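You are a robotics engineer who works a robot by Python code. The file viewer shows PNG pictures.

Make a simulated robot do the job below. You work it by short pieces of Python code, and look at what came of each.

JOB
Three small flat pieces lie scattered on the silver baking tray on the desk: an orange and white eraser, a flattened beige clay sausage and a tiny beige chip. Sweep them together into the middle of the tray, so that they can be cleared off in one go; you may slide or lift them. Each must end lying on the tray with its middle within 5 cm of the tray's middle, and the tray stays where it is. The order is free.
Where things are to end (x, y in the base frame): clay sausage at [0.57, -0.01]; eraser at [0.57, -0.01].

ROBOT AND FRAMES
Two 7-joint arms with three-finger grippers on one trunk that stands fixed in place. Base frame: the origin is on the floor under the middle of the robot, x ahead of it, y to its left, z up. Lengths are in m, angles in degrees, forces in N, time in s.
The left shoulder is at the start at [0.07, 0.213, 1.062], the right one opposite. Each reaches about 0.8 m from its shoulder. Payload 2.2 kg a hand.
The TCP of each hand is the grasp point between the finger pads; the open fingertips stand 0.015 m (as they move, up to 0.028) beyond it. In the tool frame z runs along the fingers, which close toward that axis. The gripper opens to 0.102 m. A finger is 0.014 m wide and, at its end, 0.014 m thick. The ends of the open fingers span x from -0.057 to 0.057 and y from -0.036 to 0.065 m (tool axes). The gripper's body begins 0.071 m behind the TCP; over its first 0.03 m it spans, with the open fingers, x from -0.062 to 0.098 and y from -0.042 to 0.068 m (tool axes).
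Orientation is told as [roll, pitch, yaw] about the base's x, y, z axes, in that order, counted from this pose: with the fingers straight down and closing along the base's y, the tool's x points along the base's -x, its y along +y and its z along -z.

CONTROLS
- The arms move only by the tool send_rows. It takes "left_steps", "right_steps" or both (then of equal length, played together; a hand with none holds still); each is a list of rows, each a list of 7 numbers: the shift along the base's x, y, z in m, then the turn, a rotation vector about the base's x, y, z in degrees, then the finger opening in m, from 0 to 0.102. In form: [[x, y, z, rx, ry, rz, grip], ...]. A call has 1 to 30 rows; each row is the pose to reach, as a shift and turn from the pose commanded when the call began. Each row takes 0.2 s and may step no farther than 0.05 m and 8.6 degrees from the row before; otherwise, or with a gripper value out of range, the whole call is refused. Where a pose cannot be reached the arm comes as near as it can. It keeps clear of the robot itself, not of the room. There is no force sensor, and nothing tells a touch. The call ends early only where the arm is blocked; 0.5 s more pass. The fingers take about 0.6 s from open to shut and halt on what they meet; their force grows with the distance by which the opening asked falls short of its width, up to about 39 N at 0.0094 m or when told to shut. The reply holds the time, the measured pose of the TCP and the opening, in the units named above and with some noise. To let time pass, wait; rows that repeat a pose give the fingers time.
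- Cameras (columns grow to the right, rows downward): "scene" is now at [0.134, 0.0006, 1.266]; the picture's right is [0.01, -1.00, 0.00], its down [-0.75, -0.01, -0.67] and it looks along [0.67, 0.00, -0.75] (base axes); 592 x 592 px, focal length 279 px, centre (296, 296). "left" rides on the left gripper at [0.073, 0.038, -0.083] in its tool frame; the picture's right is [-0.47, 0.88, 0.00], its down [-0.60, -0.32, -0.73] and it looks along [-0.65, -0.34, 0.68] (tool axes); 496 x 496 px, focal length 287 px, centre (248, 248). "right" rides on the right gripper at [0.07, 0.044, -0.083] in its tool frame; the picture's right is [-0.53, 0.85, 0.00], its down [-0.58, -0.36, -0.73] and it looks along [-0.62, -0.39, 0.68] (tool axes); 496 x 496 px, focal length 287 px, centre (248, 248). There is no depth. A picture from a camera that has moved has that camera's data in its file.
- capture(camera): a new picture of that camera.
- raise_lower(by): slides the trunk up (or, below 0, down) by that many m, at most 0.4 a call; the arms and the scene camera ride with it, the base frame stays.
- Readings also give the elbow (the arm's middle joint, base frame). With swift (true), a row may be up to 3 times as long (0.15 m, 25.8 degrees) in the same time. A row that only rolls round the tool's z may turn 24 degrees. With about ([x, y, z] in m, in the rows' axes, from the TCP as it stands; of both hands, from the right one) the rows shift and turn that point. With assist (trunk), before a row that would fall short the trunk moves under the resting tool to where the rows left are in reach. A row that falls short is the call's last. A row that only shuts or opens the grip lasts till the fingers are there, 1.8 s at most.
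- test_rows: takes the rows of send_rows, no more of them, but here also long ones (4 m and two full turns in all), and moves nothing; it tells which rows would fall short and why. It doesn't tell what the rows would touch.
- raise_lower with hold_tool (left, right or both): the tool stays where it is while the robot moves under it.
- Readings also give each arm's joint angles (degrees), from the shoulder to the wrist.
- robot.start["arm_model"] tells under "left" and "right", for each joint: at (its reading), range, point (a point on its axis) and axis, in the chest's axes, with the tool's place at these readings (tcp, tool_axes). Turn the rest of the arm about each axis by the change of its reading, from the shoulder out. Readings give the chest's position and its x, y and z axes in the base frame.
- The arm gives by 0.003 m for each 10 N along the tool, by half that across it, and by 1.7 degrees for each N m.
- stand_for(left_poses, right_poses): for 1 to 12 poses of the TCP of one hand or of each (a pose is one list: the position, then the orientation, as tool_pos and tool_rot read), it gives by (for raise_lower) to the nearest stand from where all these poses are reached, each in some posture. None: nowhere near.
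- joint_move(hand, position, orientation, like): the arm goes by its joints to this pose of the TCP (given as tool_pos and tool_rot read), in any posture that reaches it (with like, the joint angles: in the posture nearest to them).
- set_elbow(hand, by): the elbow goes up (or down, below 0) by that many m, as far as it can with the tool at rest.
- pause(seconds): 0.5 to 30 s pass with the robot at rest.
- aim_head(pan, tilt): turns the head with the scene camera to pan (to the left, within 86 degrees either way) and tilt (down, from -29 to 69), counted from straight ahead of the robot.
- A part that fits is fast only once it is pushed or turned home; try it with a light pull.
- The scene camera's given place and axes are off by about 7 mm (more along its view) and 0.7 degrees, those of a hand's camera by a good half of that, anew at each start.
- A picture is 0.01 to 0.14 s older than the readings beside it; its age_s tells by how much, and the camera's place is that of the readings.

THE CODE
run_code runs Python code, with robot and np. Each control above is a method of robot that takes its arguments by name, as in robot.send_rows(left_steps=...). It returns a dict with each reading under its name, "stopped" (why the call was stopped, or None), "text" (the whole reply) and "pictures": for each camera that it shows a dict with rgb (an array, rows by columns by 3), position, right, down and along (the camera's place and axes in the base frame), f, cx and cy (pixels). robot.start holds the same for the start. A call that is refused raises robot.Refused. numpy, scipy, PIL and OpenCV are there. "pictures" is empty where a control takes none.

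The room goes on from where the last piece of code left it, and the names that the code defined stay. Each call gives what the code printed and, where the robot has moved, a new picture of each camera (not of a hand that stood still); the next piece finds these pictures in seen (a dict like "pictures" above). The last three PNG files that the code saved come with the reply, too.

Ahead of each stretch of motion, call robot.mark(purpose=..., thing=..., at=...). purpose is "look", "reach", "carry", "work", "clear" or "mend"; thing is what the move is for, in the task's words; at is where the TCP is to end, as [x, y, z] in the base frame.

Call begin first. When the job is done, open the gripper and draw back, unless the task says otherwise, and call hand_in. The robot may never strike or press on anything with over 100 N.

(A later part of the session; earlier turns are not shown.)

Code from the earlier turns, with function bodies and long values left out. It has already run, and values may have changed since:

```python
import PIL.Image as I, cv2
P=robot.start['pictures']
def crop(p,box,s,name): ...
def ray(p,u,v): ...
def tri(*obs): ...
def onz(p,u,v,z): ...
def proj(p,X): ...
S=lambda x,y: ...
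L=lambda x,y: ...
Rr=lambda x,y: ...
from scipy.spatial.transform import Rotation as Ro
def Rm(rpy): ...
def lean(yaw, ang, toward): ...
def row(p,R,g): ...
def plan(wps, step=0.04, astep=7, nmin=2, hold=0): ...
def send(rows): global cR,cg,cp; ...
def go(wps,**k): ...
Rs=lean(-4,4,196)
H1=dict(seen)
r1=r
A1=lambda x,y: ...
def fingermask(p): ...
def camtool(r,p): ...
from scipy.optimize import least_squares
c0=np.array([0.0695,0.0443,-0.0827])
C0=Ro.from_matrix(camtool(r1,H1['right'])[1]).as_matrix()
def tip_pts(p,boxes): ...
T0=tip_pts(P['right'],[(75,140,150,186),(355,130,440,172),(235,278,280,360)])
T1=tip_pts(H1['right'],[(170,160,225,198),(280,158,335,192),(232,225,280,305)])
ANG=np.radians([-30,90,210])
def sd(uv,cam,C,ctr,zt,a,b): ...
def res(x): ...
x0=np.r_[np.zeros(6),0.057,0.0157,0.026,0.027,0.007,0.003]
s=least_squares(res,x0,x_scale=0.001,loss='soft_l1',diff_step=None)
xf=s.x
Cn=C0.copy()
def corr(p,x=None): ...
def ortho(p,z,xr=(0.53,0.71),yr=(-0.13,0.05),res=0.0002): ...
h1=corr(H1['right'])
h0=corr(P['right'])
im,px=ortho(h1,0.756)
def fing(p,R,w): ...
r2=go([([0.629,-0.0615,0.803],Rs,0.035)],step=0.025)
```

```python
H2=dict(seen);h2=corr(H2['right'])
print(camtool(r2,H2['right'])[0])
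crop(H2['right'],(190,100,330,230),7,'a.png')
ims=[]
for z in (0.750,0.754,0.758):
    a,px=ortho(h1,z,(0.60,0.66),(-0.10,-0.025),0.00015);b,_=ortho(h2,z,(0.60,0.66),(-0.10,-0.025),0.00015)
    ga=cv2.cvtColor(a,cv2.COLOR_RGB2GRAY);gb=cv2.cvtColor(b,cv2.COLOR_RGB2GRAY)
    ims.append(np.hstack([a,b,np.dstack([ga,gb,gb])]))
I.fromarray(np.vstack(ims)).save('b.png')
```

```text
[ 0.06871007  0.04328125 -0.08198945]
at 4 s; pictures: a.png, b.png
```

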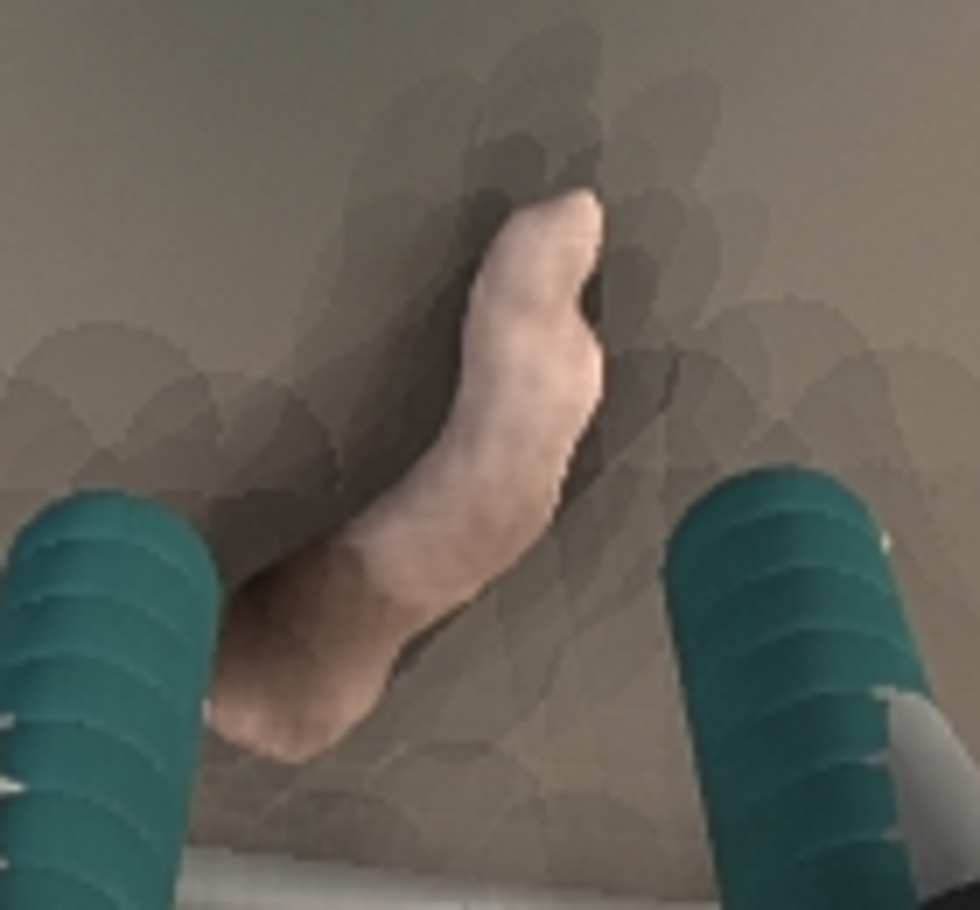

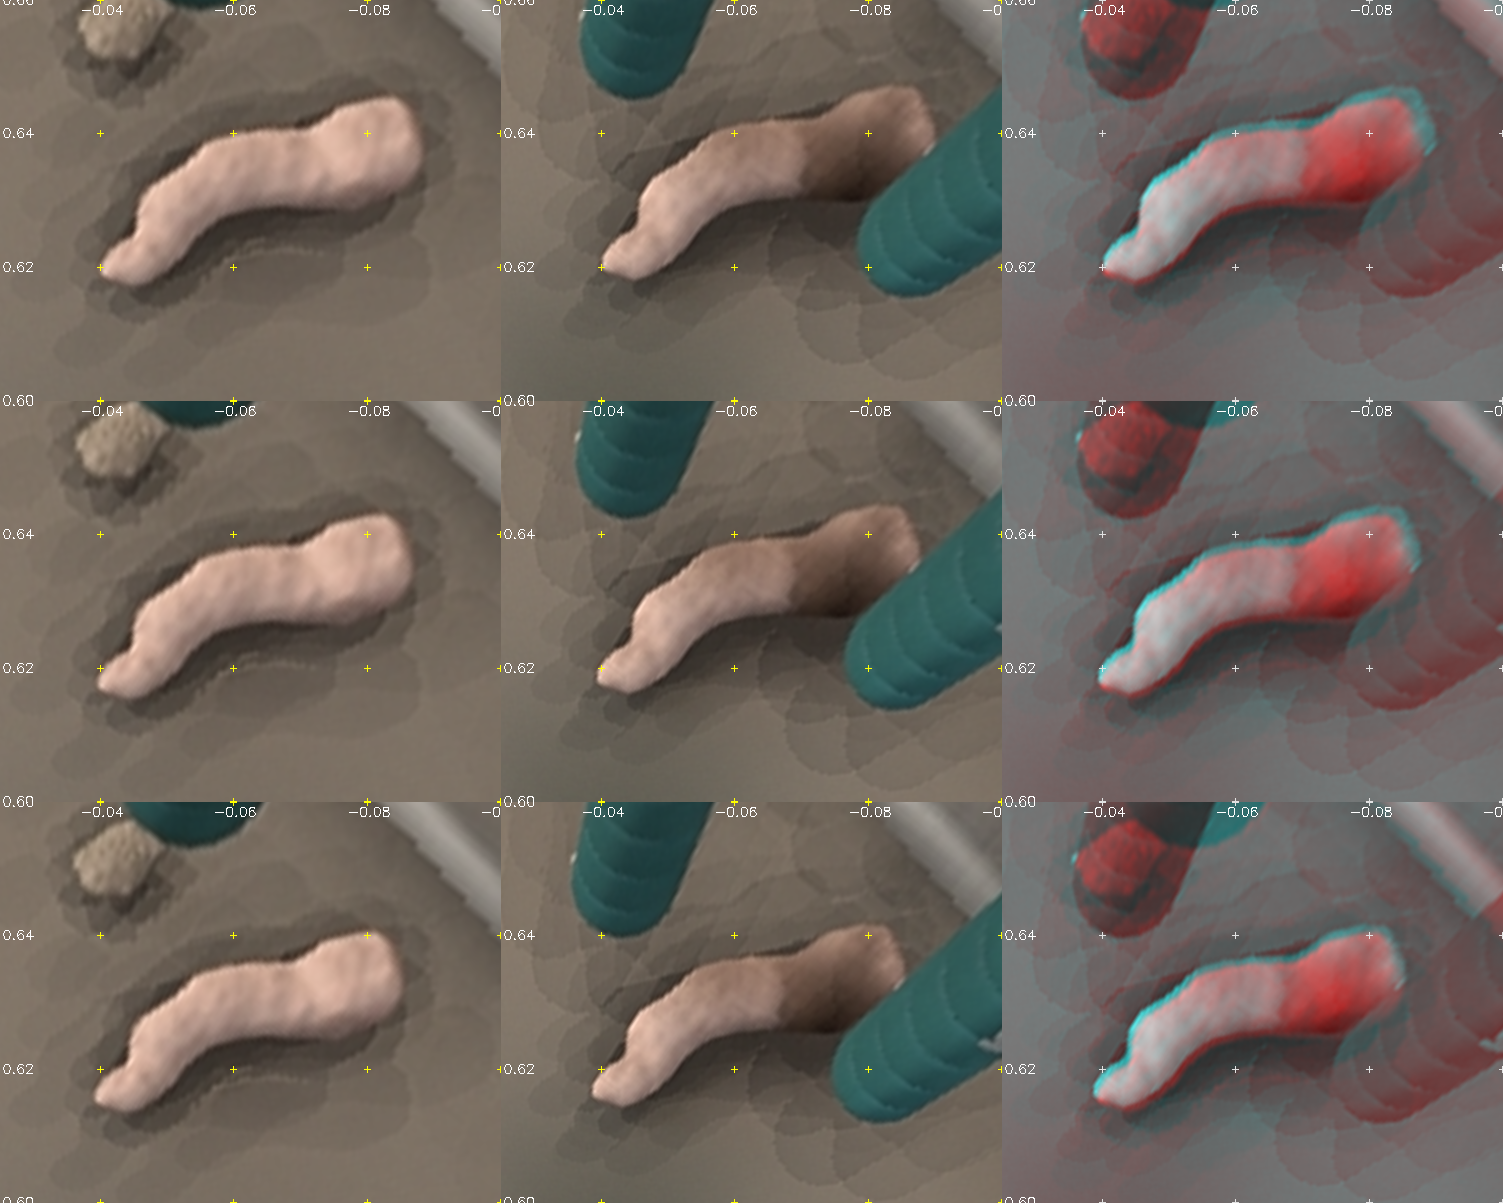

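```python
def tile(items,hw=14,s=10,name='a.png',cols=5):
    ts=[]
    for p,(u,v) in items:
        u0,v0=int(round(u))-hw,int(round(v))-hw
        im=I.fromarray(np.asarray(p['rgb']).astype(np.uint8)).crop((u0,v0,u0+2*hw,v0+2*hw)).resize((2*hw*s,2*hw*s),I.BICUBIC)
        a=(255*(np.asarray(im)/255.)**0.6).astype(np.uint8).copy()
        cv2.drawMarker(a,(int((u-u0)*s),int((v-v0)*s)),(255,0,0),cv2.MARKER_CROSS,10,1)
        cv2.putText(a,'%d,%d'%(u0,v0),(2,12),0,0.45,(255,255,0),1)
        ts.append(a)
    while len(ts)%cols: ts.append(np.zeros_like(ts[0]))
    I.fromarray(np.vstack([np.hstack(ts[i:i+cols]) for i in range(0,len(ts),cols)])).save(name)
dc=tri((P['scene'],410,251),(h0,320,269),(P['left'],103,317))[0];print(dc)
views=[P['scene'],P['left'],h0,h1,h2]
items=[]
for X in (dc,[0.6165,-0.040,0.754],[0.635,-0.078,0.756],[0.652,-0.042,0.754]):
    for v in views: items.append((v,proj(v,X)))
tile(items)
crop(H2['scene'],(280,230,360,310),10,'c.png')
```

```text
[ 0.7829 -0.3305  0.7438]
at 4 s; pictures: a.png, c.png
```

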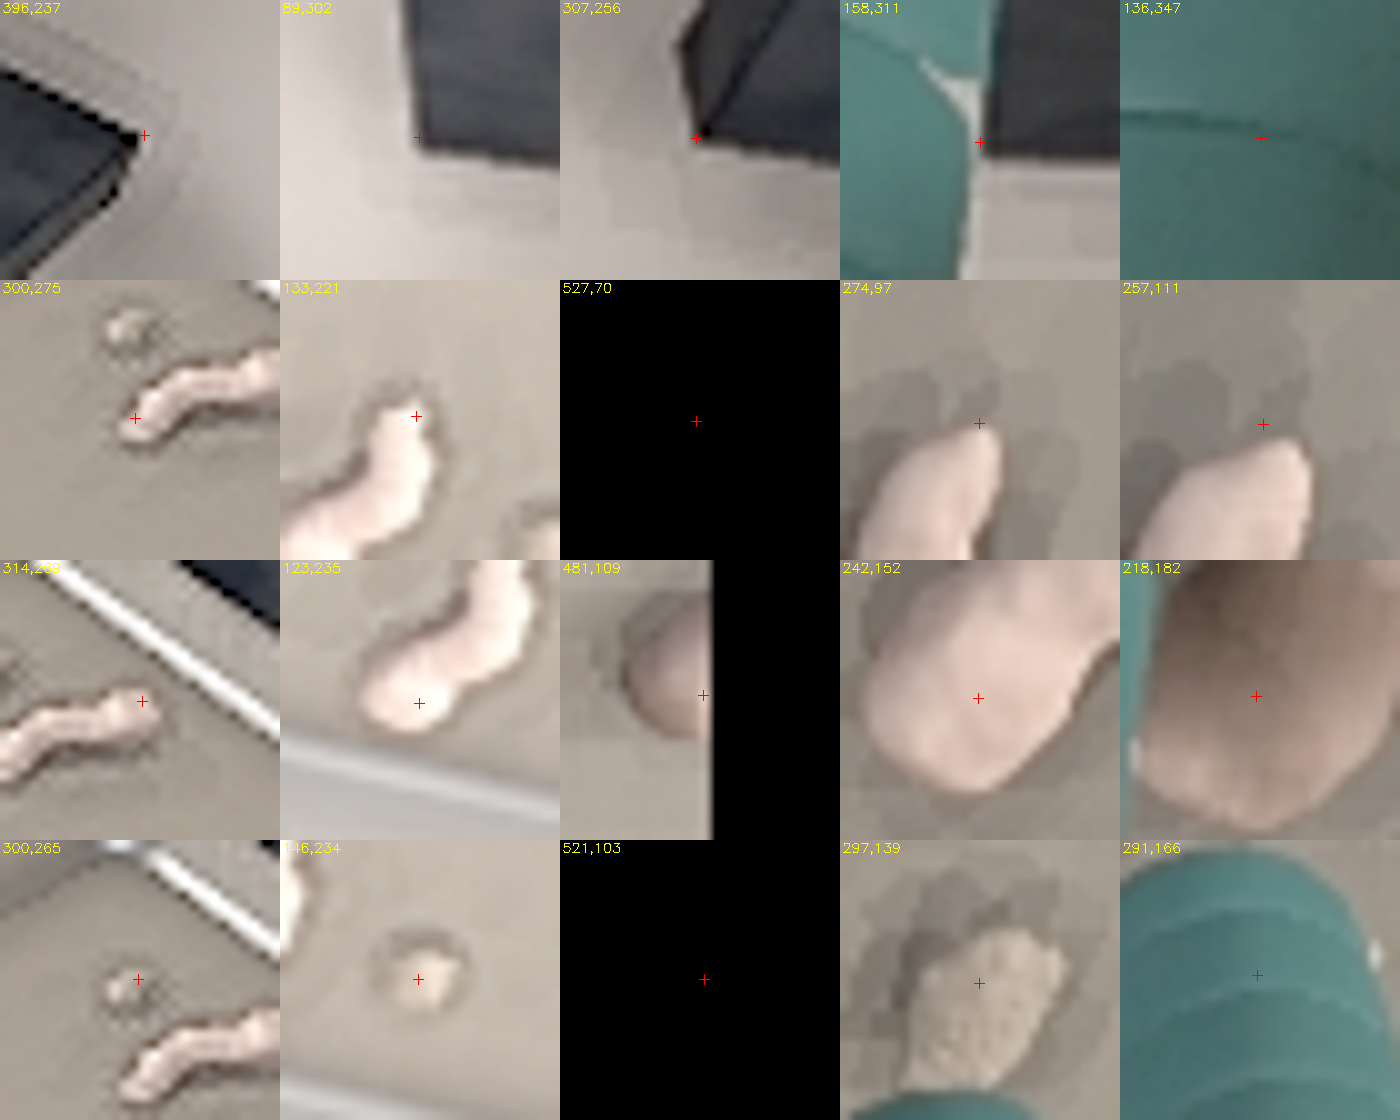

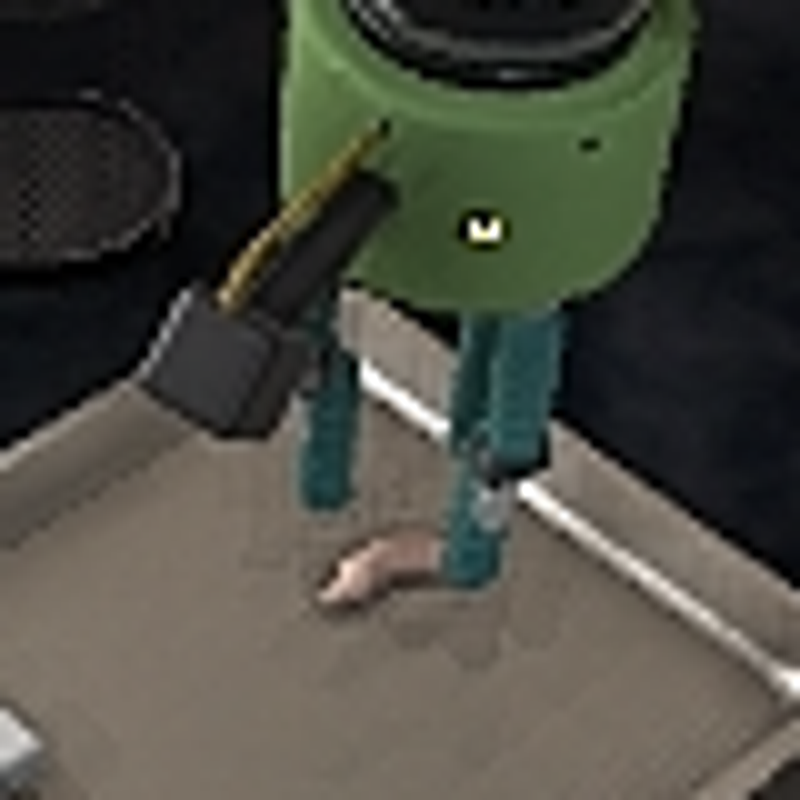

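```python
F=np.diag([-1.,1,-1])
def toolpose(r,h): return np.array(r[h+'_tool_pos']),Rm(r[h+'_tool_rot']).as_matrix()@F
pl,Rl=toolpose(robot.start,'left')
CL=Ro.from_matrix(Rl.T@np.c_[P['left']['right'],P['left']['down'],P['left']['along']]).as_matrix();cl=np.array([0.073,0.038,-0.083])
cr=np.array([0.0697,0.0442,-0.0828])
TL=tip_pts(P['left'],[(60,110,135,150),(362,122,440,165),(222,272,268,355)])
T2=tip_pts(H2['right'],[(175,162,232,200),(275,158,328,194),(232,222,280,305)])
TS0r=tip_pts(P['scene'],[(422,264,446,280),(494,289,520,305)])
TS1=tip_pts(H1['scene'],[(307,263,321,274),(326,274,338,283)])
TS2=tip_pts(H2['scene'],[(307,272,319,284)])
TS0l=tip_pts(P['scene'],[(143,263,168,278)])
def sd2(o,d,ctr,zt,a,b):
    tip=np.r_[ctr,zt];t0=np.linalg.norm(tip-o)
    t=np.linspace(t0-0.05,t0+0.02,280)
    X=o+d[:,None,:]*t[None,:,None]
    q=np.stack([np.linalg.norm(X[...,:2]-ctr,axis=-1)-(a-b),X[...,2]-(zt-b)],-1)
    return (np.linalg.norm(np.maximum(q,0),axis=-1)+np.minimum(q.max(-1),0)-b).min(1)
def dirs(uv,C,f,c):
    d=np.c_[(uv-c)/f,np.ones(len(uv))]@C.T;return d/np.linalg.norm(d,axis=1)[:,None]
def avgpose(r,pic,h,cc,CC):
    p,Rt=toolpose(r,h)
    Rt2=Ro.from_matrix(np.c_[pic['right'],pic['down'],pic['along']]@CC.T).as_matrix()
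    return (p+pic['position']-Rt2@cc)/2,Rt2
poses={'l':avgpose(robot.start,P['left'],'left',cl,CL),0:avgpose(robot.start,P['right'],'right',cr,Cn),1:avgpose(r1,H1['right'],'right',cr,Cn),2:avgpose(r2,H2['right'],'right',cr,Cn)}
sc=P['scene'];CS=Ro.from_matrix(np.c_[sc['right'],sc['down'],sc['along']]).as_matrix()
feats={'desk':({'s':(410.3,250.5),'l':(103.2,316.8),0:(320.7,269.8),1:(172.3,326.8)},0.4),
'tip':({'s':(312.7,290.0),'l':(146.3,233.5),1:(288.5,112.3),2:(274,128)},0.5),
'big':({'s':(327.3,284.0),'l':(135.7,248),0:(493.8,119.5),1:(255,166.5),2:(230.5,197.5)},0.9),
'chip':({'s':(312.7,279.8),'l':(160,247.7),1:(310.8,156)},0.5)}
for n,(a,b) in dict(e1=(S(368,374),L(606,505)),e2=(S(408,409),L(527,484)),e3=(S(265,506),L(558,303)),e4=(S(227,468),L(643,325)),e5=(S(318,404),L(616,443)),e6=(S(358,443),L(533,424))).items():
    feats[n]=({'s':a[1:],'l':b[1:]},0.5)
sil={'l':TL,0:T0,1:T1,2:T2}
ssil=[(0,1,TS0r[0]),(0,0,TS0r[1]),(1,1,TS1[0]),(1,2-2,TS1[1]),(2,1,TS2[0]),('l',0,TS0l[0])]
fr={'l':(0.0571,0.0155),0:(0.0569,0.0157),1:(0.0265,0.028),2:(0.0238,0.028)}
def unpack(x):
    keys=list(poses);i=18
    tp={};fg={}
    for k in keys:
        tp[k]=(poses[k][0]+x[i:i+3],Ro.from_rotvec(x[i+3:i+6]).as_matrix()@poses[k][1]);fg[k]=(fr[k][0]+x[i+6],fr[k][1]+x[i+7]);i+=8
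    mount={k:((cl+x[6:9],Ro.from_rotvec(x[9:12]).as_matrix()@CL) if k=='l' else (cr+x[12:15],Ro.from_rotvec(x[15:18]).as_matrix()@Cn)) for k in keys}
    cams={'s':dict(position=sc['position']+x[:3],C=Ro.from_rotvec(x[3:6]).as_matrix()@CS,f=279.4,cx=296,cy=296)}
    for k in keys: cams[k]=dict(position=tp[k][0]+tp[k][1]@mount[k][0],C=tp[k][1]@mount[k][1],f=287.1,cx=248,cy=248)
    for c in cams.values(): c['right'],c['down'],c['along']=c['C'].T
    return tp,fg,mount,cams,x[i:].reshape(-1,3)
def resb(x,verbose=False):
    tp,fg,mount,cams,X=unpack(x);out=[]
    for (n,(ob,sg)),Xi in zip(feats.items(),X):
        e=[(proj(cams[k],Xi)-uv) for k,uv in ob.items()];out+= [q/sg for q in e]
        if verbose: print(n,Xi.round(4),np.round(e,1).tolist())
    for k,T in sil.items():
        for uv,an in zip(T,ANG):
            e=sd2(mount[k][0],dirs(uv[::2],mount[k][1],287.1,248),fg[k][0]*np.array([np.cos(an),np.sin(an)]),fg[k][1],0.0068,0.0035);out.append(e/0.0004)
    for k,j,uv in ssil:
        p,Rt=tp[k];an=ANG[j]
        e=sd2(Rt.T@(cams['s']['position']-p),dirs(uv,Rt.T@cams['s']['C'],279.4,296),fg[k][0]*np.array([np.cos(an),np.sin(an)]),fg[k][1],0.0068,0.0035);out.append(e/0.0012)
        if verbose: print(k,j,np.abs(e).mean().round(5))
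    out+=[x[:3]/0.005,x[3:6]/0.008,x[6:9]/0.003,x[9:12]/0.006,x[12:15]/0.003,x[15:18]/0.006]
    i=18
    for k in poses:
        out+=[x[i:i+3]/0.0005,x[i+3:i+6]/0.001,x[i+6:i+8]/0.0005];i+=8
    return np.concatenate(out)
def initx():
    x=np.zeros(18+8*len(poses));cams=unpack(x)[3]
    return np.r_[x,np.concatenate([tri(*[(cams[k],*uv) for k,uv in ob.items()])[0] for ob,_ in feats.values()])]
sb=least_squares(resb,initx(),x_scale=0.001,loss='soft_l1',max_nfev=25)
resb(sb.x,True);print(sb.x[:50].round(4))
sig=np.sqrt(np.diag(np.linalg.inv(sb.jac.T@sb.jac)));print(sig[50:].reshape(-1,3).round(4))
```

```text
numpy/_core/fromnumeric.py:3860: RuntimeWarning: Mean of empty slice.
  return _methods._mean(a, axis=axis, dtype=dtype,
numpy/_core/_methods.py:144: RuntimeWarning: invalid value encountered in divide
  ret = ret.dtype.type(ret / rcount)
Traceback (most recent call last):
  File "code13", line 7, in <module>
    TL=tip_pts(P['left'],[(60,110,135,150),(362,122,440,165),(222,272,268,355)])
  File "code8", line 12, in tip_pts
    c=max(cv2.findContours(m,cv2.RETR_EXTERNAL,cv2.CHAIN_APPROX_NONE)[0],key=len)[:,0,:]
      ~~~^^^^^^^^^^^^^^^^^^^^^^^^^^^^^^^^^^^^^^^^^^^^^^^^^^^^^^^^^^^^^^^^^^^^^^^^
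ValueError: max() iterable argument is empty
at 4 s; pictures: none, as the robot has not moved
```

```python
def tip_pts2(p,boxes):
    rgb=np.asarray(p['rgb']).astype(np.float32)
    g=cv2.resize(1.5*rgb[...,1]-rgb[...,0]-0.5*rgb[...,2],None,fx=4,fy=4,interpolation=cv2.INTER_LINEAR)
    out=[]
    for (x0,y0,x1,y1) in boxes:
        sub=np.clip(g[y0*4:y1*4,x0*4:x1*4]+30,0,255).astype(np.uint8)
        m=cv2.threshold(sub,0,1,cv2.THRESH_BINARY+cv2.THRESH_OTSU)[1]
        c=max(cv2.findContours(m,cv2.RETR_EXTERNAL,cv2.CHAIN_APPROX_NONE)[0],key=len)[:,0,:]
        k=(c[:,0]>0)&(c[:,1]>0)&(c[:,0]<m.shape[1]-1)&(c[:,1]<m.shape[0]-1)
        out.append(((c[k][::6]+0.5)/4+[x0,y0]))
    return out
TL=tip_pts2(P['left'],[(60,110,135,150),(362,122,440,165),(222,272,268,355)])
T2=tip_pts(H2['right'],[(175,162,232,200),(275,158,328,194),(232,222,280,305)])
TS0r=tip_pts2(P['scene'],[(422,264,446,280),(494,289,520,305)])
TS1=tip_pts2(H1['scene'],[(307,263,321,274),(326,274,338,283)])
TS2=tip_pts2(H2['scene'],[(307,272,319,284)])
TS0l=tip_pts2(P['scene'],[(143,263,168,278)])
def sd2(o,d,ctr,zt,a,b):
    tip=np.r_[ctr,zt];t0=np.linalg.norm(tip-o)
    t=np.linspace(t0-0.05,t0+0.02,280)
    X=o+d[:,None,:]*t[None,:,None]
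    q=np.stack([np.linalg.norm(X[...,:2]-ctr,axis=-1)-(a-b),X[...,2]-(zt-b)],-1)
    return (np.linalg.norm(np.maximum(q,0),axis=-1)+np.minimum(q.max(-1),0)-b).min(1)
def dirs(uv,C,f,c):
    d=np.c_[(uv-c)/f,np.ones(len(uv))]@C.T;return d/np.linalg.norm(d,axis=1)[:,None]
def avgpose(r,pic,h,cc,CC):
    p,Rt=toolpose(r,h)
    Rt2=Ro.from_matrix(np.c_[pic['right'],pic['down'],pic['along']]@CC.T).as_matrix()
    return (p+pic['position']-Rt2@cc)/2,Rt2
poses={'l':avgpose(robot.start,P['left'],'left',cl,CL),0:avgpose(robot.start,P['right'],'right',cr,Cn),1:avgpose(r1,H1['right'],'right',cr,Cn),2:avgpose(r2,H2['right'],'right',cr,Cn)}
sc=P['scene'];CS=Ro.from_matrix(np.c_[sc['right'],sc['down'],sc['along']]).as_matrix()
feats={'desk':({'s':(410.3,250.5),'l':(103.2,316.8),0:(320.7,269.8),1:(172.3,326.8)},0.4),
'tip':({'s':(312.7,290.0),'l':(146.3,233.5),1:(288.5,112.3),2:(274,128)},0.5),
'big':({'s':(327.3,284.0),'l':(135.7,248),0:(493.8,119.5),1:(255,166.5),2:(230.5,197.5)},0.9),
'chip':({'s':(312.7,279.8),'l':(160,247.7),1:(310.8,156)},0.5)}
for n,(a,b) in dict(e1=(S(368,374),L(606,505)),e2=(S(408,409),L(527,484)),e3=(S(265,506),L(558,303)),e4=(S(227,468),L(643,325)),e5=(S(318,404),L(616,443)),e6=(S(358,443),L(533,424))).items():
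    feats[n]=({'s':a[1:],'l':b[1:]},0.5)
sil={'l':TL,0:T0,1:T1,2:T2}
ssil=[(0,1,TS0r[0]),(0,0,TS0r[1]),(1,1,TS1[0]),(1,0,TS1[1]),(2,1,TS2[0]),('l',0,TS0l[0])]
fr={'l':(0.0571,0.0155),0:(0.0569,0.0157),1:(0.0265,0.028),2:(0.0238,0.028)}
def unpack(x):
    keys=list(poses);i=18
    tp={};fg={}
    for k in keys:
        tp[k]=(poses[k][0]+x[i:i+3],Ro.from_rotvec(x[i+3:i+6]).as_matrix()@poses[k][1]);fg[k]=(fr[k][0]+x[i+6],fr[k][1]+x[i+7]);i+=8
    mount={k:((cl+x[6:9],Ro.from_rotvec(x[9:12]).as_matrix()@CL) if k=='l' else (cr+x[12:15],Ro.from_rotvec(x[15:18]).as_matrix()@Cn)) for k in keys}
    cams={'s':dict(position=sc['position']+x[:3],C=Ro.from_rotvec(x[3:6]).as_matrix()@CS,f=279.4,cx=296,cy=296)}
    for k in keys: cams[k]=dict(position=tp[k][0]+tp[k][1]@mount[k][0],C=tp[k][1]@mount[k][1],f=287.1,cx=248,cy=248)
    for c in cams.values(): c['right'],c['down'],c['along']=c['C'].T
    return tp,fg,mount,cams,x[i:].reshape(-1,3)
def resb(x,verbose=False):
    tp,fg,mount,cams,X=unpack(x);out=[]
    for (n,(ob,sg)),Xi in zip(feats.items(),X):
        e=[(proj(cams[k],Xi)-uv) for k,uv in ob.items()];out+= [q/sg for q in e]
        if verbose: print(n,Xi.round(4),np.round(e,1).tolist())
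    for k,T in sil.items():
        for uv,an in zip(T,ANG):
            e=sd2(mount[k][0],dirs(uv[::2],mount[k][1],287.1,248),fg[k][0]*np.array([np.cos(an),np.sin(an)]),fg[k][1],0.0068,0.0035);out.append(e/0.0004)
            if verbose: print('hand',k,np.abs(e).mean().round(5))
    for k,j,uv in ssil:
        p,Rt=tp[k];an=ANG[j]
        e=sd2(Rt.T@(cams['s']['position']-p),dirs(uv,Rt.T@cams['s']['C'],279.4,296),fg[k][0]*np.array([np.cos(an),np.sin(an)]),fg[k][1],0.0068,0.0035);out.append(e/0.0012)
        if verbose: print(k,j,np.abs(e).mean().round(5))
    out+=[x[:3]/0.005,x[3:6]/0.008,x[6:9]/0.003,x[9:12]/0.006,x[12:15]/0.003,x[15:18]/0.006]
    i=18
    for k in poses:
        out+=[x[i:i+3]/0.0005,x[i+3:i+6]/0.001,x[i+6:i+8]/0.0005];i+=8
    return np.concatenate(out)
def initx():
    x=np.zeros(18+8*len(poses));cams=unpack(x)[3]
    return np.r_[x,np.concatenate([tri(*[(cams[k],*uv) for k,uv in ob.items()])[0] for ob,_ in feats.values()])]
sb=least_squares(resb,initx(),x_scale=0.001,loss='soft_l1',max_nfev=25)
resb(sb.x,True);print(sb.x[:50].round(4))
sig=np.sqrt(np.diag(np.linalg.inv(sb.jac.T@sb.jac)));print(sig[50:].reshape(-1,3).round(4))
```

```text
desk [ 0.7853 -0.3306  0.7455] [[-0.2, 0.1], [-0.4, -0.1], [-0.1, 0.3], [0.1, -0.1]]
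tip [ 0.6165 -0.0387  0.7552] [[-0.3, -0.2], [0.3, 0.2], [0.1, 0.1], [-0.2, -0.1]]
big [ 0.634  -0.0779  0.7569] [[0.3, 0.4], [0.2, 0.4], [0.4, 1.6], [-0.8, -0.1], [0.2, -0.4]]
chip [ 0.6532 -0.0416  0.7549] [[0.4, -0.3], [0.1, 0.0], [0.0, -0.1]]
e1 [0.5787 0.0437 0.7617] [[0.0, -0.1], [-0.0, -0.1]]
e2 [0.5618 0.0295 0.7631] [[0.0, -0.1], [-0.0, -0.0]]
e3 [0.5218 0.0741 0.7623] [[0.1, -0.3], [0.0, -0.2]]
e4 [0.5377 0.0883 0.7606] [[-0.0, 0.0], [-0.0, 0.0]]
e5 [0.5628 0.0601 0.7627] [[-0.1, 0.3], [0.0, 0.2]]
e6 [0.5464 0.0453 0.7643] [[0.1, -0.2], [-0.0, -0.1]]
hand l 6e-05
hand l 9e-05
hand l 0.00018
hand 0 8e-05
hand 0 0.00012
hand 0 0.00016
hand 1 0.0001
hand 1 0.00011
hand 1 0.00025
hand 2 0.00013
hand 2 7e-05
hand 2 0.00029
0 1 0.00029
0 0 0.00038
1 1 0.00059
1 0 0.00033
2 1 0.00041
l 0 0.00032
[ 0.0054  0.0001  0.0008 -0.0032  0.0018 -0.0006 -0.0057 -0.0018  0.0036
  0.0025  0.0031  0.0004  0.0026 -0.0009  0.001   0.0001  0.0071  0.0047
  0.0002 -0.0012 -0.0002  0.     -0.0001 -0.0001  0.      0.0001  0.
 -0.0002  0.0006 -0.     -0.0007 -0.0003  0.0002 -0.0003  0.0002  0.0009
  0.0001  0.0002  0.0001  0.0002  0.0001  0.     -0.0009  0.0002 -0.0004
  0.      0.0001  0.0001  0.0002  0.    ]
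[[0.0016 0.0014 0.0014]
 [0.0011 0.0006 0.0019]
 [0.0011 0.0008 0.0015]
 [0.0014 0.0007 0.0019]
 [0.0015 0.0012 0.0022]
 [0.0013 0.0012 0.0021]
 [0.0012 0.0012 0.0022]
 [0.0012 0.0011 0.0022]
 [0.0014 0.0012 0.0023]
 [0.0013 0.0012 0.0021]]
at 4 s; pictures: none, as the robot has not moved
```

```python
xr_=sb.x[12:18].copy()
cams=unpack(sb.x)[3]
for k,pic in ((1,H1['right']),(2,H2['right'])): cams[k]['rgb']=pic['rgb']
XR,YR,RS=(0.59,0.68),(-0.11,-0.02),0.0001
im,px=ortho(cams[1],0.7565,XR,YR,RS)
m=((im[...,0].astype(int)-im[...,1]>22)&(im[...,0]>140)).astype(np.uint8)
m=cv2.morphologyEx(m,cv2.MORPH_CLOSE,np.ones((9,9),np.uint8))
n,lab,st,cen=cv2.connectedComponentsWithStats(m);j=1+np.argmax(st[1:,4]);m=(lab==j).astype(np.uint8)
print('centroid',XR[1]-cen[j][1]*RS,YR[1]-cen[j][0]*RS)
D=cv2.distanceTransform(1-m,cv2.DIST_L2,5)*RS
def touch(c,a):
    for rr in np.arange(0.03,0.005,-0.0001):
        q=np.array(c)+rr*np.array([np.cos(a),np.sin(a)]);u,v=px(*q)
        if 0<=u<D.shape[1] and 0<=v<D.shape[0] and D[v,u]<0.0068: return rr
    return 0
for yaw in (-15,-10,-5,0):
  for y in (-0.060,-0.063,-0.066):
    best=min(((np.ptp(t:=[touch((x,y),np.radians(a+yaw)) for a in (90,210,330)]),x,t) for x in np.arange(0.622,0.638,0.001)),key=lambda z:z[0])
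    print(yaw,y,round(best[1],4),np.round(best[2],4))
for a in (90,210,330):
    for rr,col in ((0.024,(0,255,255)),(0.014,(255,0,0))):
        q=np.array([0.6315,-0.0635])+rr*np.array([np.cos(np.radians(a-10)),np.sin(np.radians(a-10))]);cv2.circle(im,px(*q),68,col,1)
I.fromarray(im).save('a.png')
print(robot.test_rows(right_steps=[row([0.631,-0.0635,0.782],lean(-10,2,196),0.035)])['text'])
```

```text
centroid 0.6301528815897237 -0.06243050131471184
-15 -0.06 0.635 [0.0133 0.0151 0.0166]
-15 -0.063 0.636 [0.0148 0.0165 0.016 ]
-15 -0.066 0.636 [0.0171 0.0159 0.0171]
-10 -0.06 0.635 [0.0141 0.0155 0.0144]
-10 -0.063 0.635 [0.0166 0.0156 0.0157]
-10 -0.066 0.636 [0.0183 0.0165 0.0152]
-5 -0.06 0.634 [0.0166 0.0152 0.0131]
-5 -0.063 0.635 [0.0179 0.0159 0.0142]
-5 -0.066 0.635 [0.0206 0.0158 0.0151]
0 -0.06 0.632 [0.0207 0.0137 0.0143]
0 -0.063 0.634 [0.0217 0.0154 0.0143]
0 -0.066 0.637 [0.0202 0.0182 0.0112]
every row is in reach
at 4 s; pictures: scene, a.png
```

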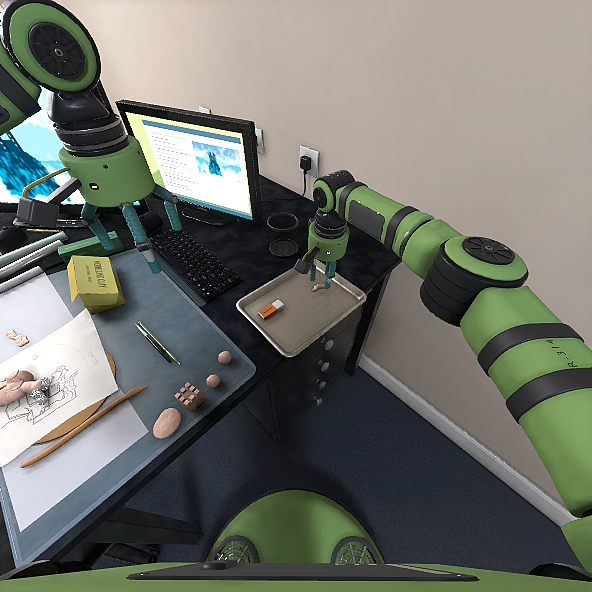

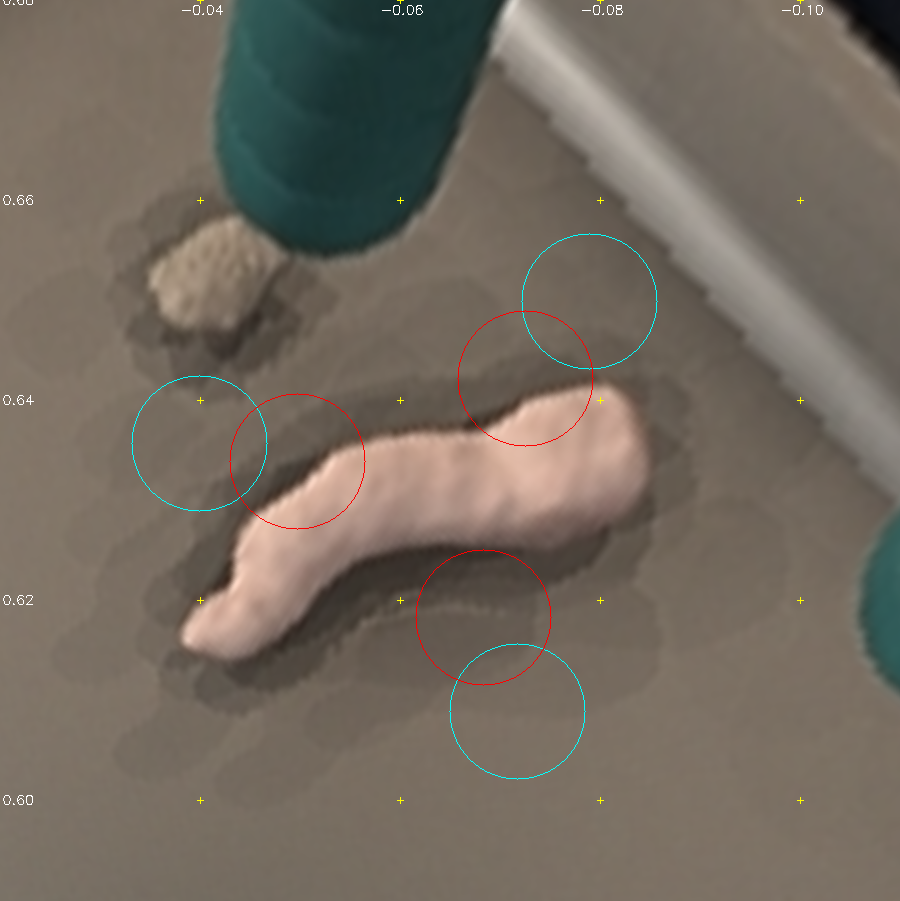

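```python
Rg=lean(-8,2,196)
robot.mark(purpose='reach',thing='clay sausage',at=[0.6315,-0.061,0.782])
r3=go([([0.6315,-0.061,0.782],Rg,0.0315)],step=0.009)
```

```text
stopped None t 5.0 cmd [ 0.6315 -0.061   0.782 ] [ 0.8 -1.8 -8. ] meas [0.6313, -0.0606, 0.7824] [1.1, -1.6, -8.1] w 0.0288 chest [-0.0014, 0.0007, 1.0624] [82.5, -3.7, -86.5, 23.4, 83.3, -82.8, 35.2]
at 5 s; pictures: scene, right
```

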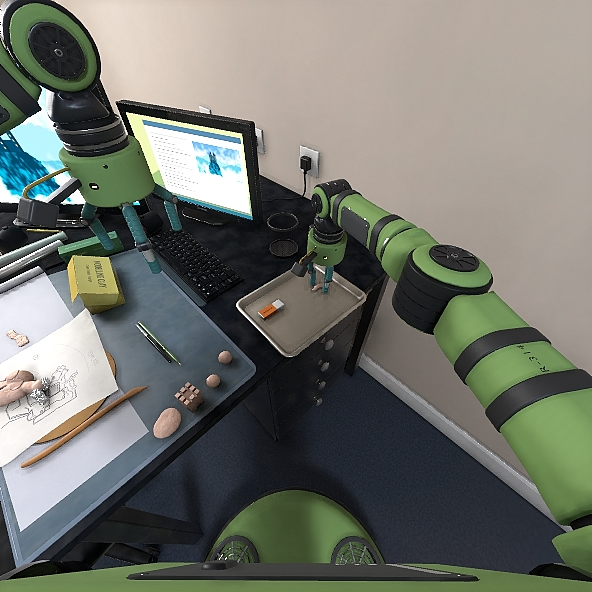

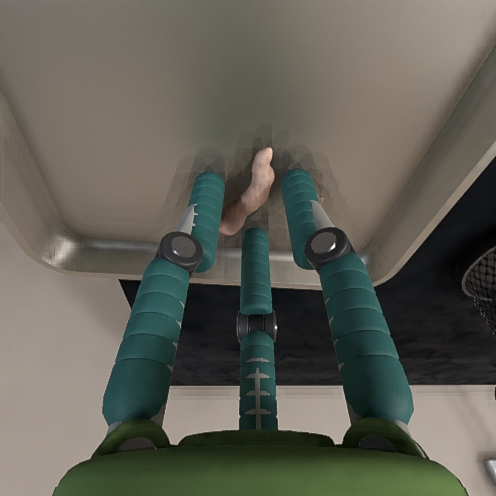

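```python
H3=dict(seen)
crop(H3['right'],(180,125,330,255),7,'a.png')
crop(H3['scene'],(295,255,355,310),14,'b.png')
```

```text
at 5 s; pictures: a.png, b.png
```

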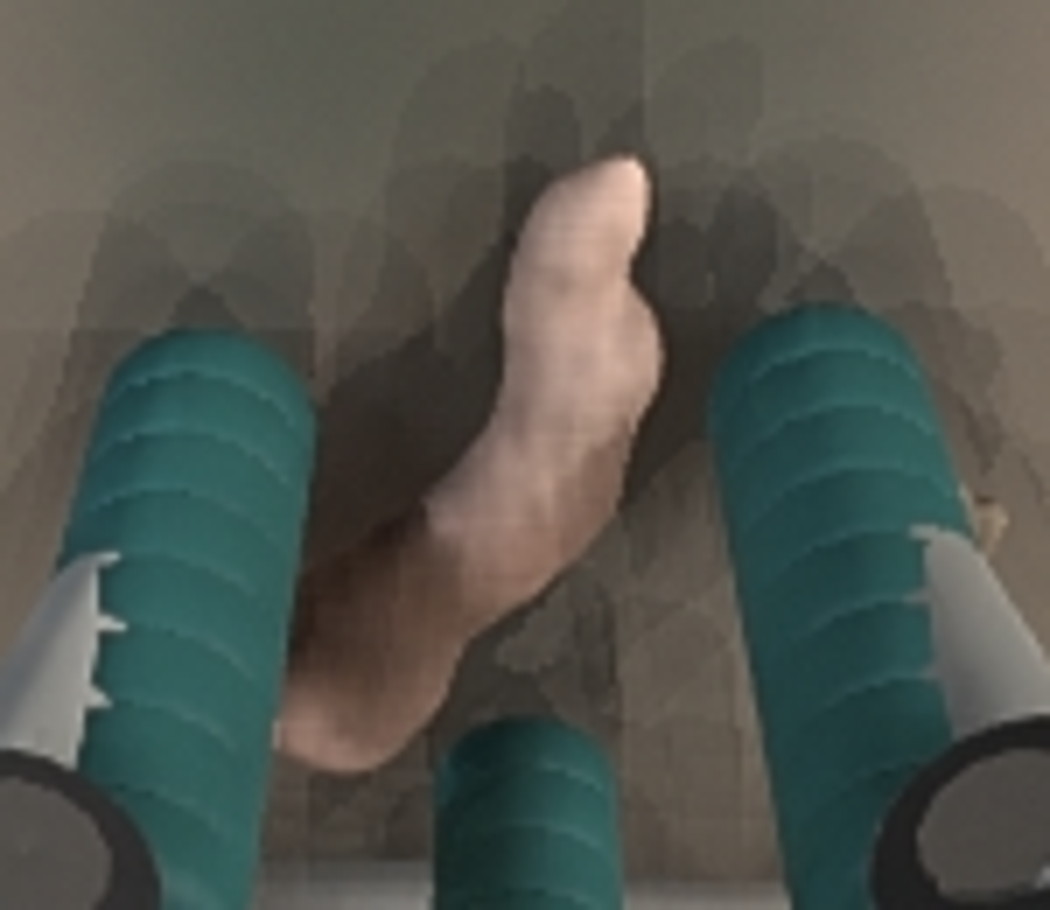

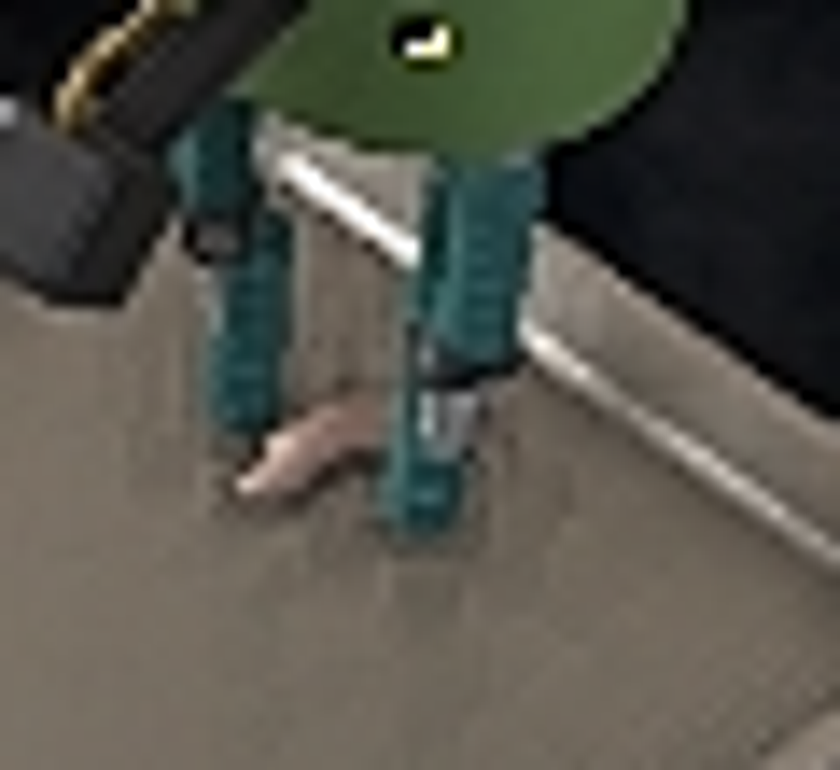

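```python
poses[3]=avgpose(r3,H3['right'],'right',cr,Cn);fr[3]=(0.0221,0.028)
feats['tip'][0][3]=(269.5,148.9);feats['big'][0][3]=(231.7,221)
sil[3]=tip_pts(H3['right'],[(178,164,232,200),(275,160,326,194),(237,224,275,305)])
TS3=tip_pts2(H3['scene'],[(307,278,318,288),(320,289,331,296)])
ssil+=[(3,1,TS3[0]),(3,0,TS3[1])]
sb=least_squares(resb,initx(),x_scale=0.001,loss='soft_l1',max_nfev=25)
resb(sb.x,True)
tp,fg,mount,cams,X=unpack(sb.x)
print(tp[3][0],fg,sb.x[12:18])
for an in ANG: print((tp[3][0]+tp[3][1]@np.r_[fg[3][0]*np.cos(an),fg[3][0]*np.sin(an),fg[3][1]]).round(4))
sig=np.sqrt(np.diag(np.linalg.inv(sb.jac.T@sb.jac)));print(sig[58:].reshape(-1,3).round(4)[:4])
```

```text
desk [ 0.7853 -0.331   0.7452] [[-0.1, 0.2], [-0.4, -0.1], [-0.0, 0.3], [0.2, -0.1]]
tip [ 0.6162 -0.0386  0.7556] [[-0.3, -0.2], [0.2, 0.2], [0.0, 0.1], [-0.4, -0.1], [0.2, -0.0]]
big [ 0.6348 -0.0778  0.7553] [[0.2, 0.6], [0.8, 0.1], [0.2, 1.6], [-0.2, -0.5], [1.2, -1.2], [-1.2, 1.2]]
chip [ 0.653  -0.0416  0.7549] [[0.4, -0.2], [0.1, 0.0], [0.0, -0.1]]
e1 [0.5786 0.0438 0.7617] [[0.0, -0.1], [-0.0, -0.1]]
e2 [0.5617 0.0296 0.763 ] [[0.0, -0.1], [-0.0, -0.0]]
e3 [0.5217 0.0742 0.7623] [[0.1, -0.3], [0.0, -0.1]]
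e4 [0.5376 0.0885 0.7606] [[-0.0, 0.0], [-0.0, 0.0]]
e5 [0.5627 0.0602 0.7627] [[-0.1, 0.3], [0.0, 0.2]]
e6 [0.5463 0.0454 0.7643] [[0.1, -0.2], [-0.0, -0.1]]
hand l 6e-05
hand l 9e-05
hand l 0.00018
hand 0 8e-05
hand 0 0.00011
hand 0 0.00015
hand 1 0.0001
hand 1 0.00011
hand 1 0.00025
hand 2 0.00012
hand 2 7e-05
hand 2 0.00029
hand 3 8e-05
hand 3 8e-05
hand 3 0.00017
0 1 0.00031
0 0 0.00039
1 1 0.00057
1 0 0.00037
2 1 0.0004
l 0 0.00031
3 1 0.00035
3 0 0.00035
[ 0.63215165 -0.06115711  0.78226019] {'l': (np.float64(0.05713516115582881), np.float64(0.015611072623920134)), 0: (np.float64(0.05709949639275647), np.float64(0.015326544663695596)), 1: (np.float64(0.02660924514771603), np.float64(0.028003640958997596)), 2: (np.float64(0.023961764713633867), np.float64(0.027978975976591606)), 3: (np.float64(0.022199476277729294), np.float64(0.02812409725226429))} [ 0.00245898 -0.00074479  0.00087674  0.00107722  0.00813134  0.00535609]
[ 0.6123 -0.069   0.7535]
[ 0.636  -0.0388  0.7545]
[ 0.6504 -0.0745  0.7544]
[[0.0015 0.0013 0.0013]
 [0.0009 0.0006 0.0017]
 [0.001  0.0007 0.0014]
 [0.0014 0.0007 0.0019]]
at 5 s; pictures: none, as the robot has not moved
```

```python
robot.mark(purpose='reach',thing='clay sausage',at=[0.6315,-0.061,0.780])
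r4=send([[0,0,-0.002,0,0,0,0.024],[0,0,-0.002,0,0,0,0.016],[0,0,-0.002,0,0,0,0.0105]])
```

```text
stopped None t 6.6 cmd [ 0.6315 -0.061   0.78  ] [ 0.8 -1.8 -8. ] meas [0.6329, -0.0606, 0.7811] [0.8, -1.9, -8.2] w 0.0075 chest [-0.0014, -0.0003, 1.0608] [82.3, -3.2, -86.6, 24.6, 82.9, -82.5, 36.0]
at 7 s; pictures: scene, right
```

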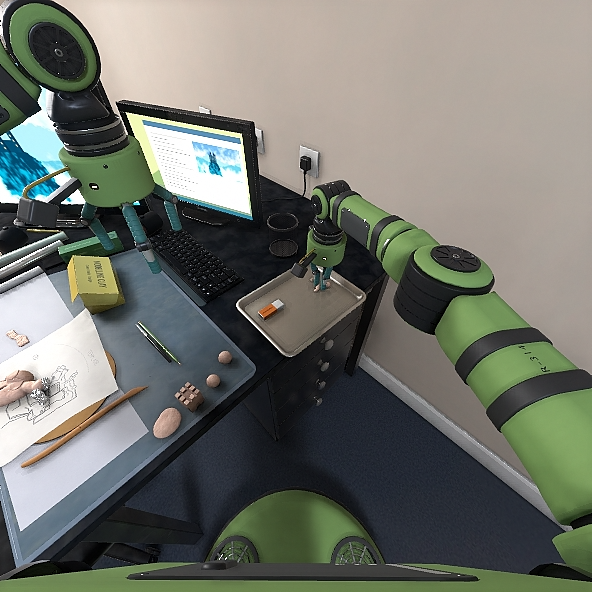

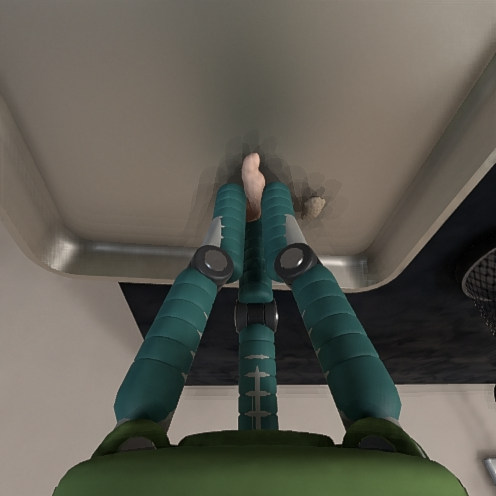

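```python
H4=dict(seen)
crop(H4['right'],(190,130,340,260),7,'a.png')
crop(H4['scene'],(295,255,355,310),14,'b.png')
# background shift between the last two hand pictures
ga=cv2.cvtColor(H3['right']['rgb'],cv2.COLOR_RGB2GRAY).astype(np.float32);gb=cv2.cvtColor(H4['right']['rgb'],cv2.COLOR_RGB2GRAY).astype(np.float32)
def shift(ga,gb,box):
    x0,y0,x1,y1=box;W=np.array([[1,0,x0],[0,1,y0]],np.float32)
    cc,W=cv2.findTransformECC(ga[y0:y1,x0:x1],gb,W,cv2.MOTION_TRANSLATION,(3,100,1e-6),None,3)
    return (W[:,2]-[x0,y0]).round(2),round(cc,3)
for b in [(20,230,130,320),(370,220,440,300),(440,220,490,330),(430,370,494,490)]: print(b,shift(ga,gb,b))
```

```text
(20, 230, 130, 320) (array([0.34, 2.91]), 0.988)
(370, 220, 440, 300) (array([3.83, 0.37]), 0.982)
(440, 220, 490, 330) (array([0.63, 1.3 ]), 0.93)
(430, 370, 494, 490) (array([-0.88, -0.89]), 0.998)
at 7 s; pictures: a.png, b.png
```

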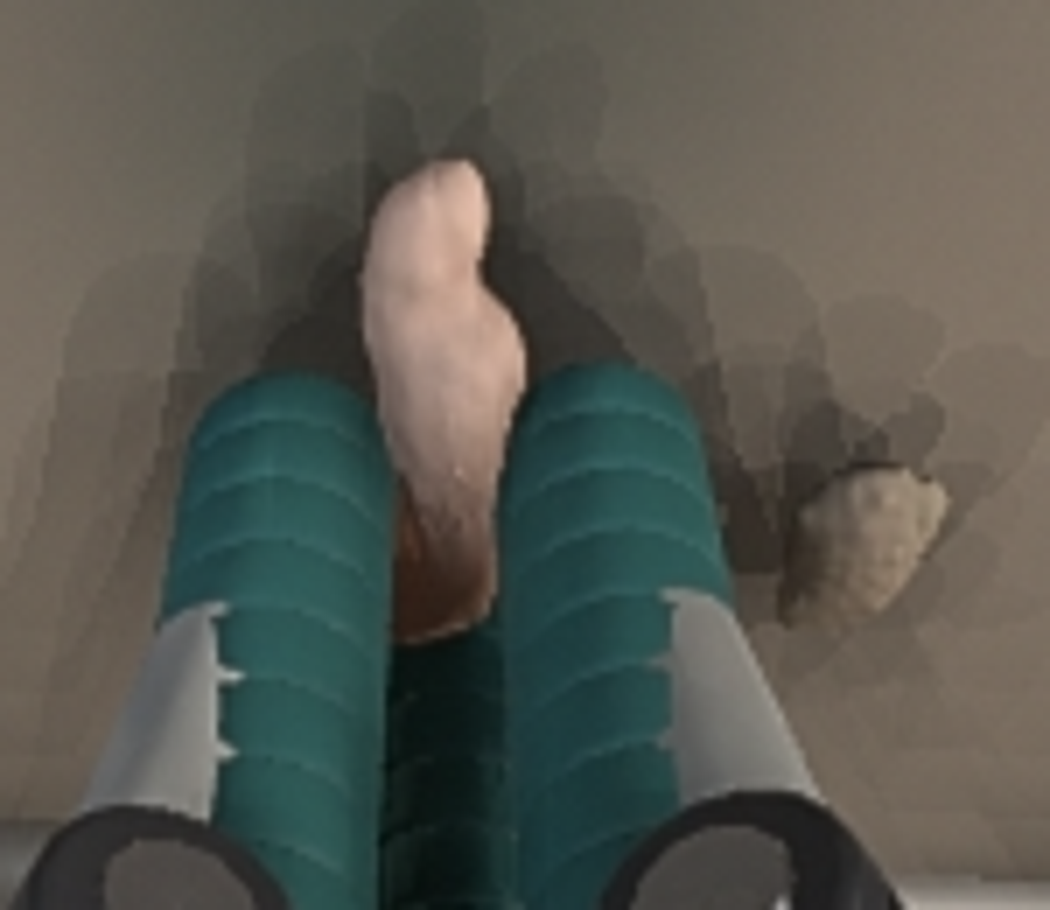

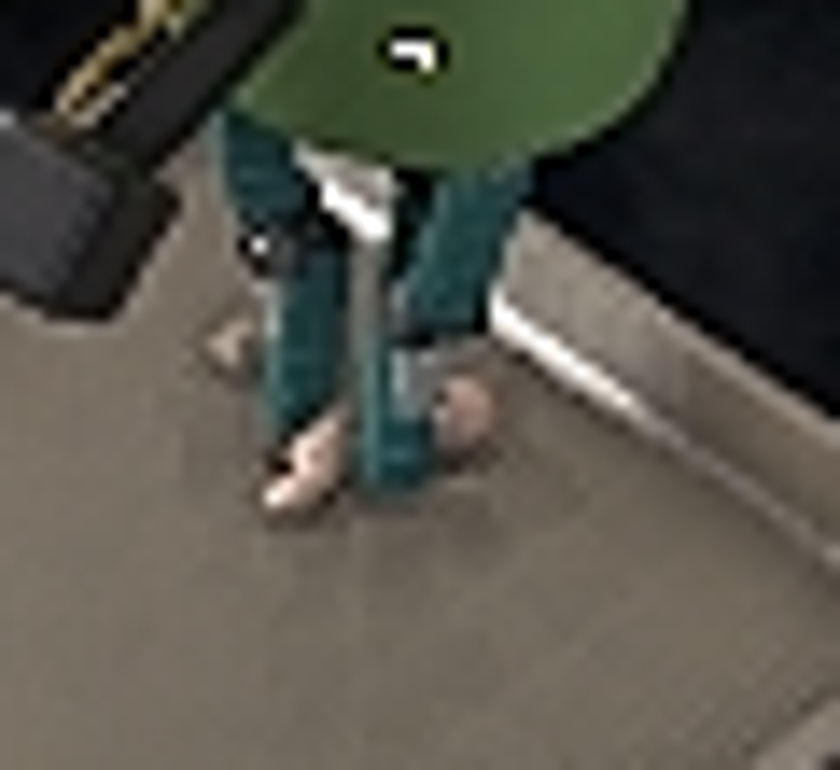

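```python
print(cams.keys())
h4=corr(H4['right'],sb.x[12:18]); 
T4=tip_pts(H4['right'],[(205,176,249,212),(259,175,300,210)])
cm,Cm=mount[3]
def f4(x):
    return np.concatenate([sd2(cm,dirs(uv,Cm,287.1,248),x[2*i]*np.array([np.cos(an),np.sin(an)]),x[2*i+1],0.0068,0.0035) for i,(uv,an) in enumerate(zip(T4,ANG))])/0.0003
s4=least_squares(f4,[0.012,0.028,0.012,0.028],x_scale=0.001,loss='soft_l1');print(s4.x.round(4),np.abs(s4.fun).mean())
XR,YR,RS=(0.60,0.675),(-0.10,-0.025),0.00015
cams[1]['rgb']=H1['right']['rgb'];cams[3]['rgb']=H3['right']['rgb']
a,px=ortho(cams[1],0.7555,XR,YR,RS);b,_=ortho(cams[3],0.7555,XR,YR,RS);c,_=ortho(h4,0.7555,XR,YR,RS)
p4,R4=avgpose(r4,H4['right'],'right',cr,Cn);print(p4)
for an in ANG:
    q=p4+R4@np.r_[s4.x[0]*np.cos(an),s4.x[0]*np.sin(an),s4.x[1]];cv2.circle(c,px(*q[:2]),45,(255,0,0),1)
I.fromarray(np.hstack([a,b,c])).save('a.png')
```

```text
dict_keys(['s', 'l', 0, 1, 2, 3])
[0.0117 0.0268 0.0117 0.0264] 0.8305685687786508
[ 0.63332198 -0.06086773  0.78104266]
at 7 s; pictures: a.png
```

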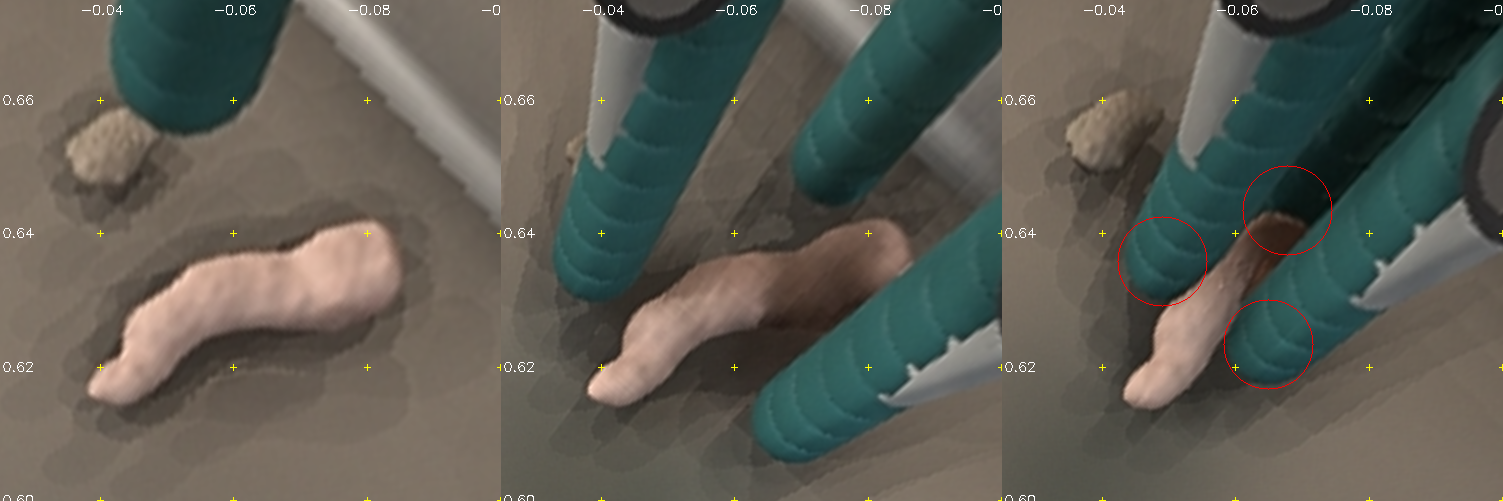

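```python
robot.mark(purpose='carry',thing='clay sausage',at=[0.562,-0.029,0.7805])
r5=go([([0.597,-0.045,0.7812],lean(-3,2,196),0.0105),([0.562,-0.029,0.7805],lean(2,2,196),0.0105)],step=0.015)
H5=dict(seen)
```

```text
stopped None t 8.7 cmd [ 0.562  -0.029   0.7805] [ 0.5 -1.9  2. ] meas [0.5622, -0.0306, 0.781] [0.5, -2.0, 2.0] w 0.0068 chest [-0.0016, 0.0003, 1.0583] [82.8, 10.3, -90.5, 64.1, 83.2, -83.6, 52.2]
at 9 s; pictures: scene, right
```

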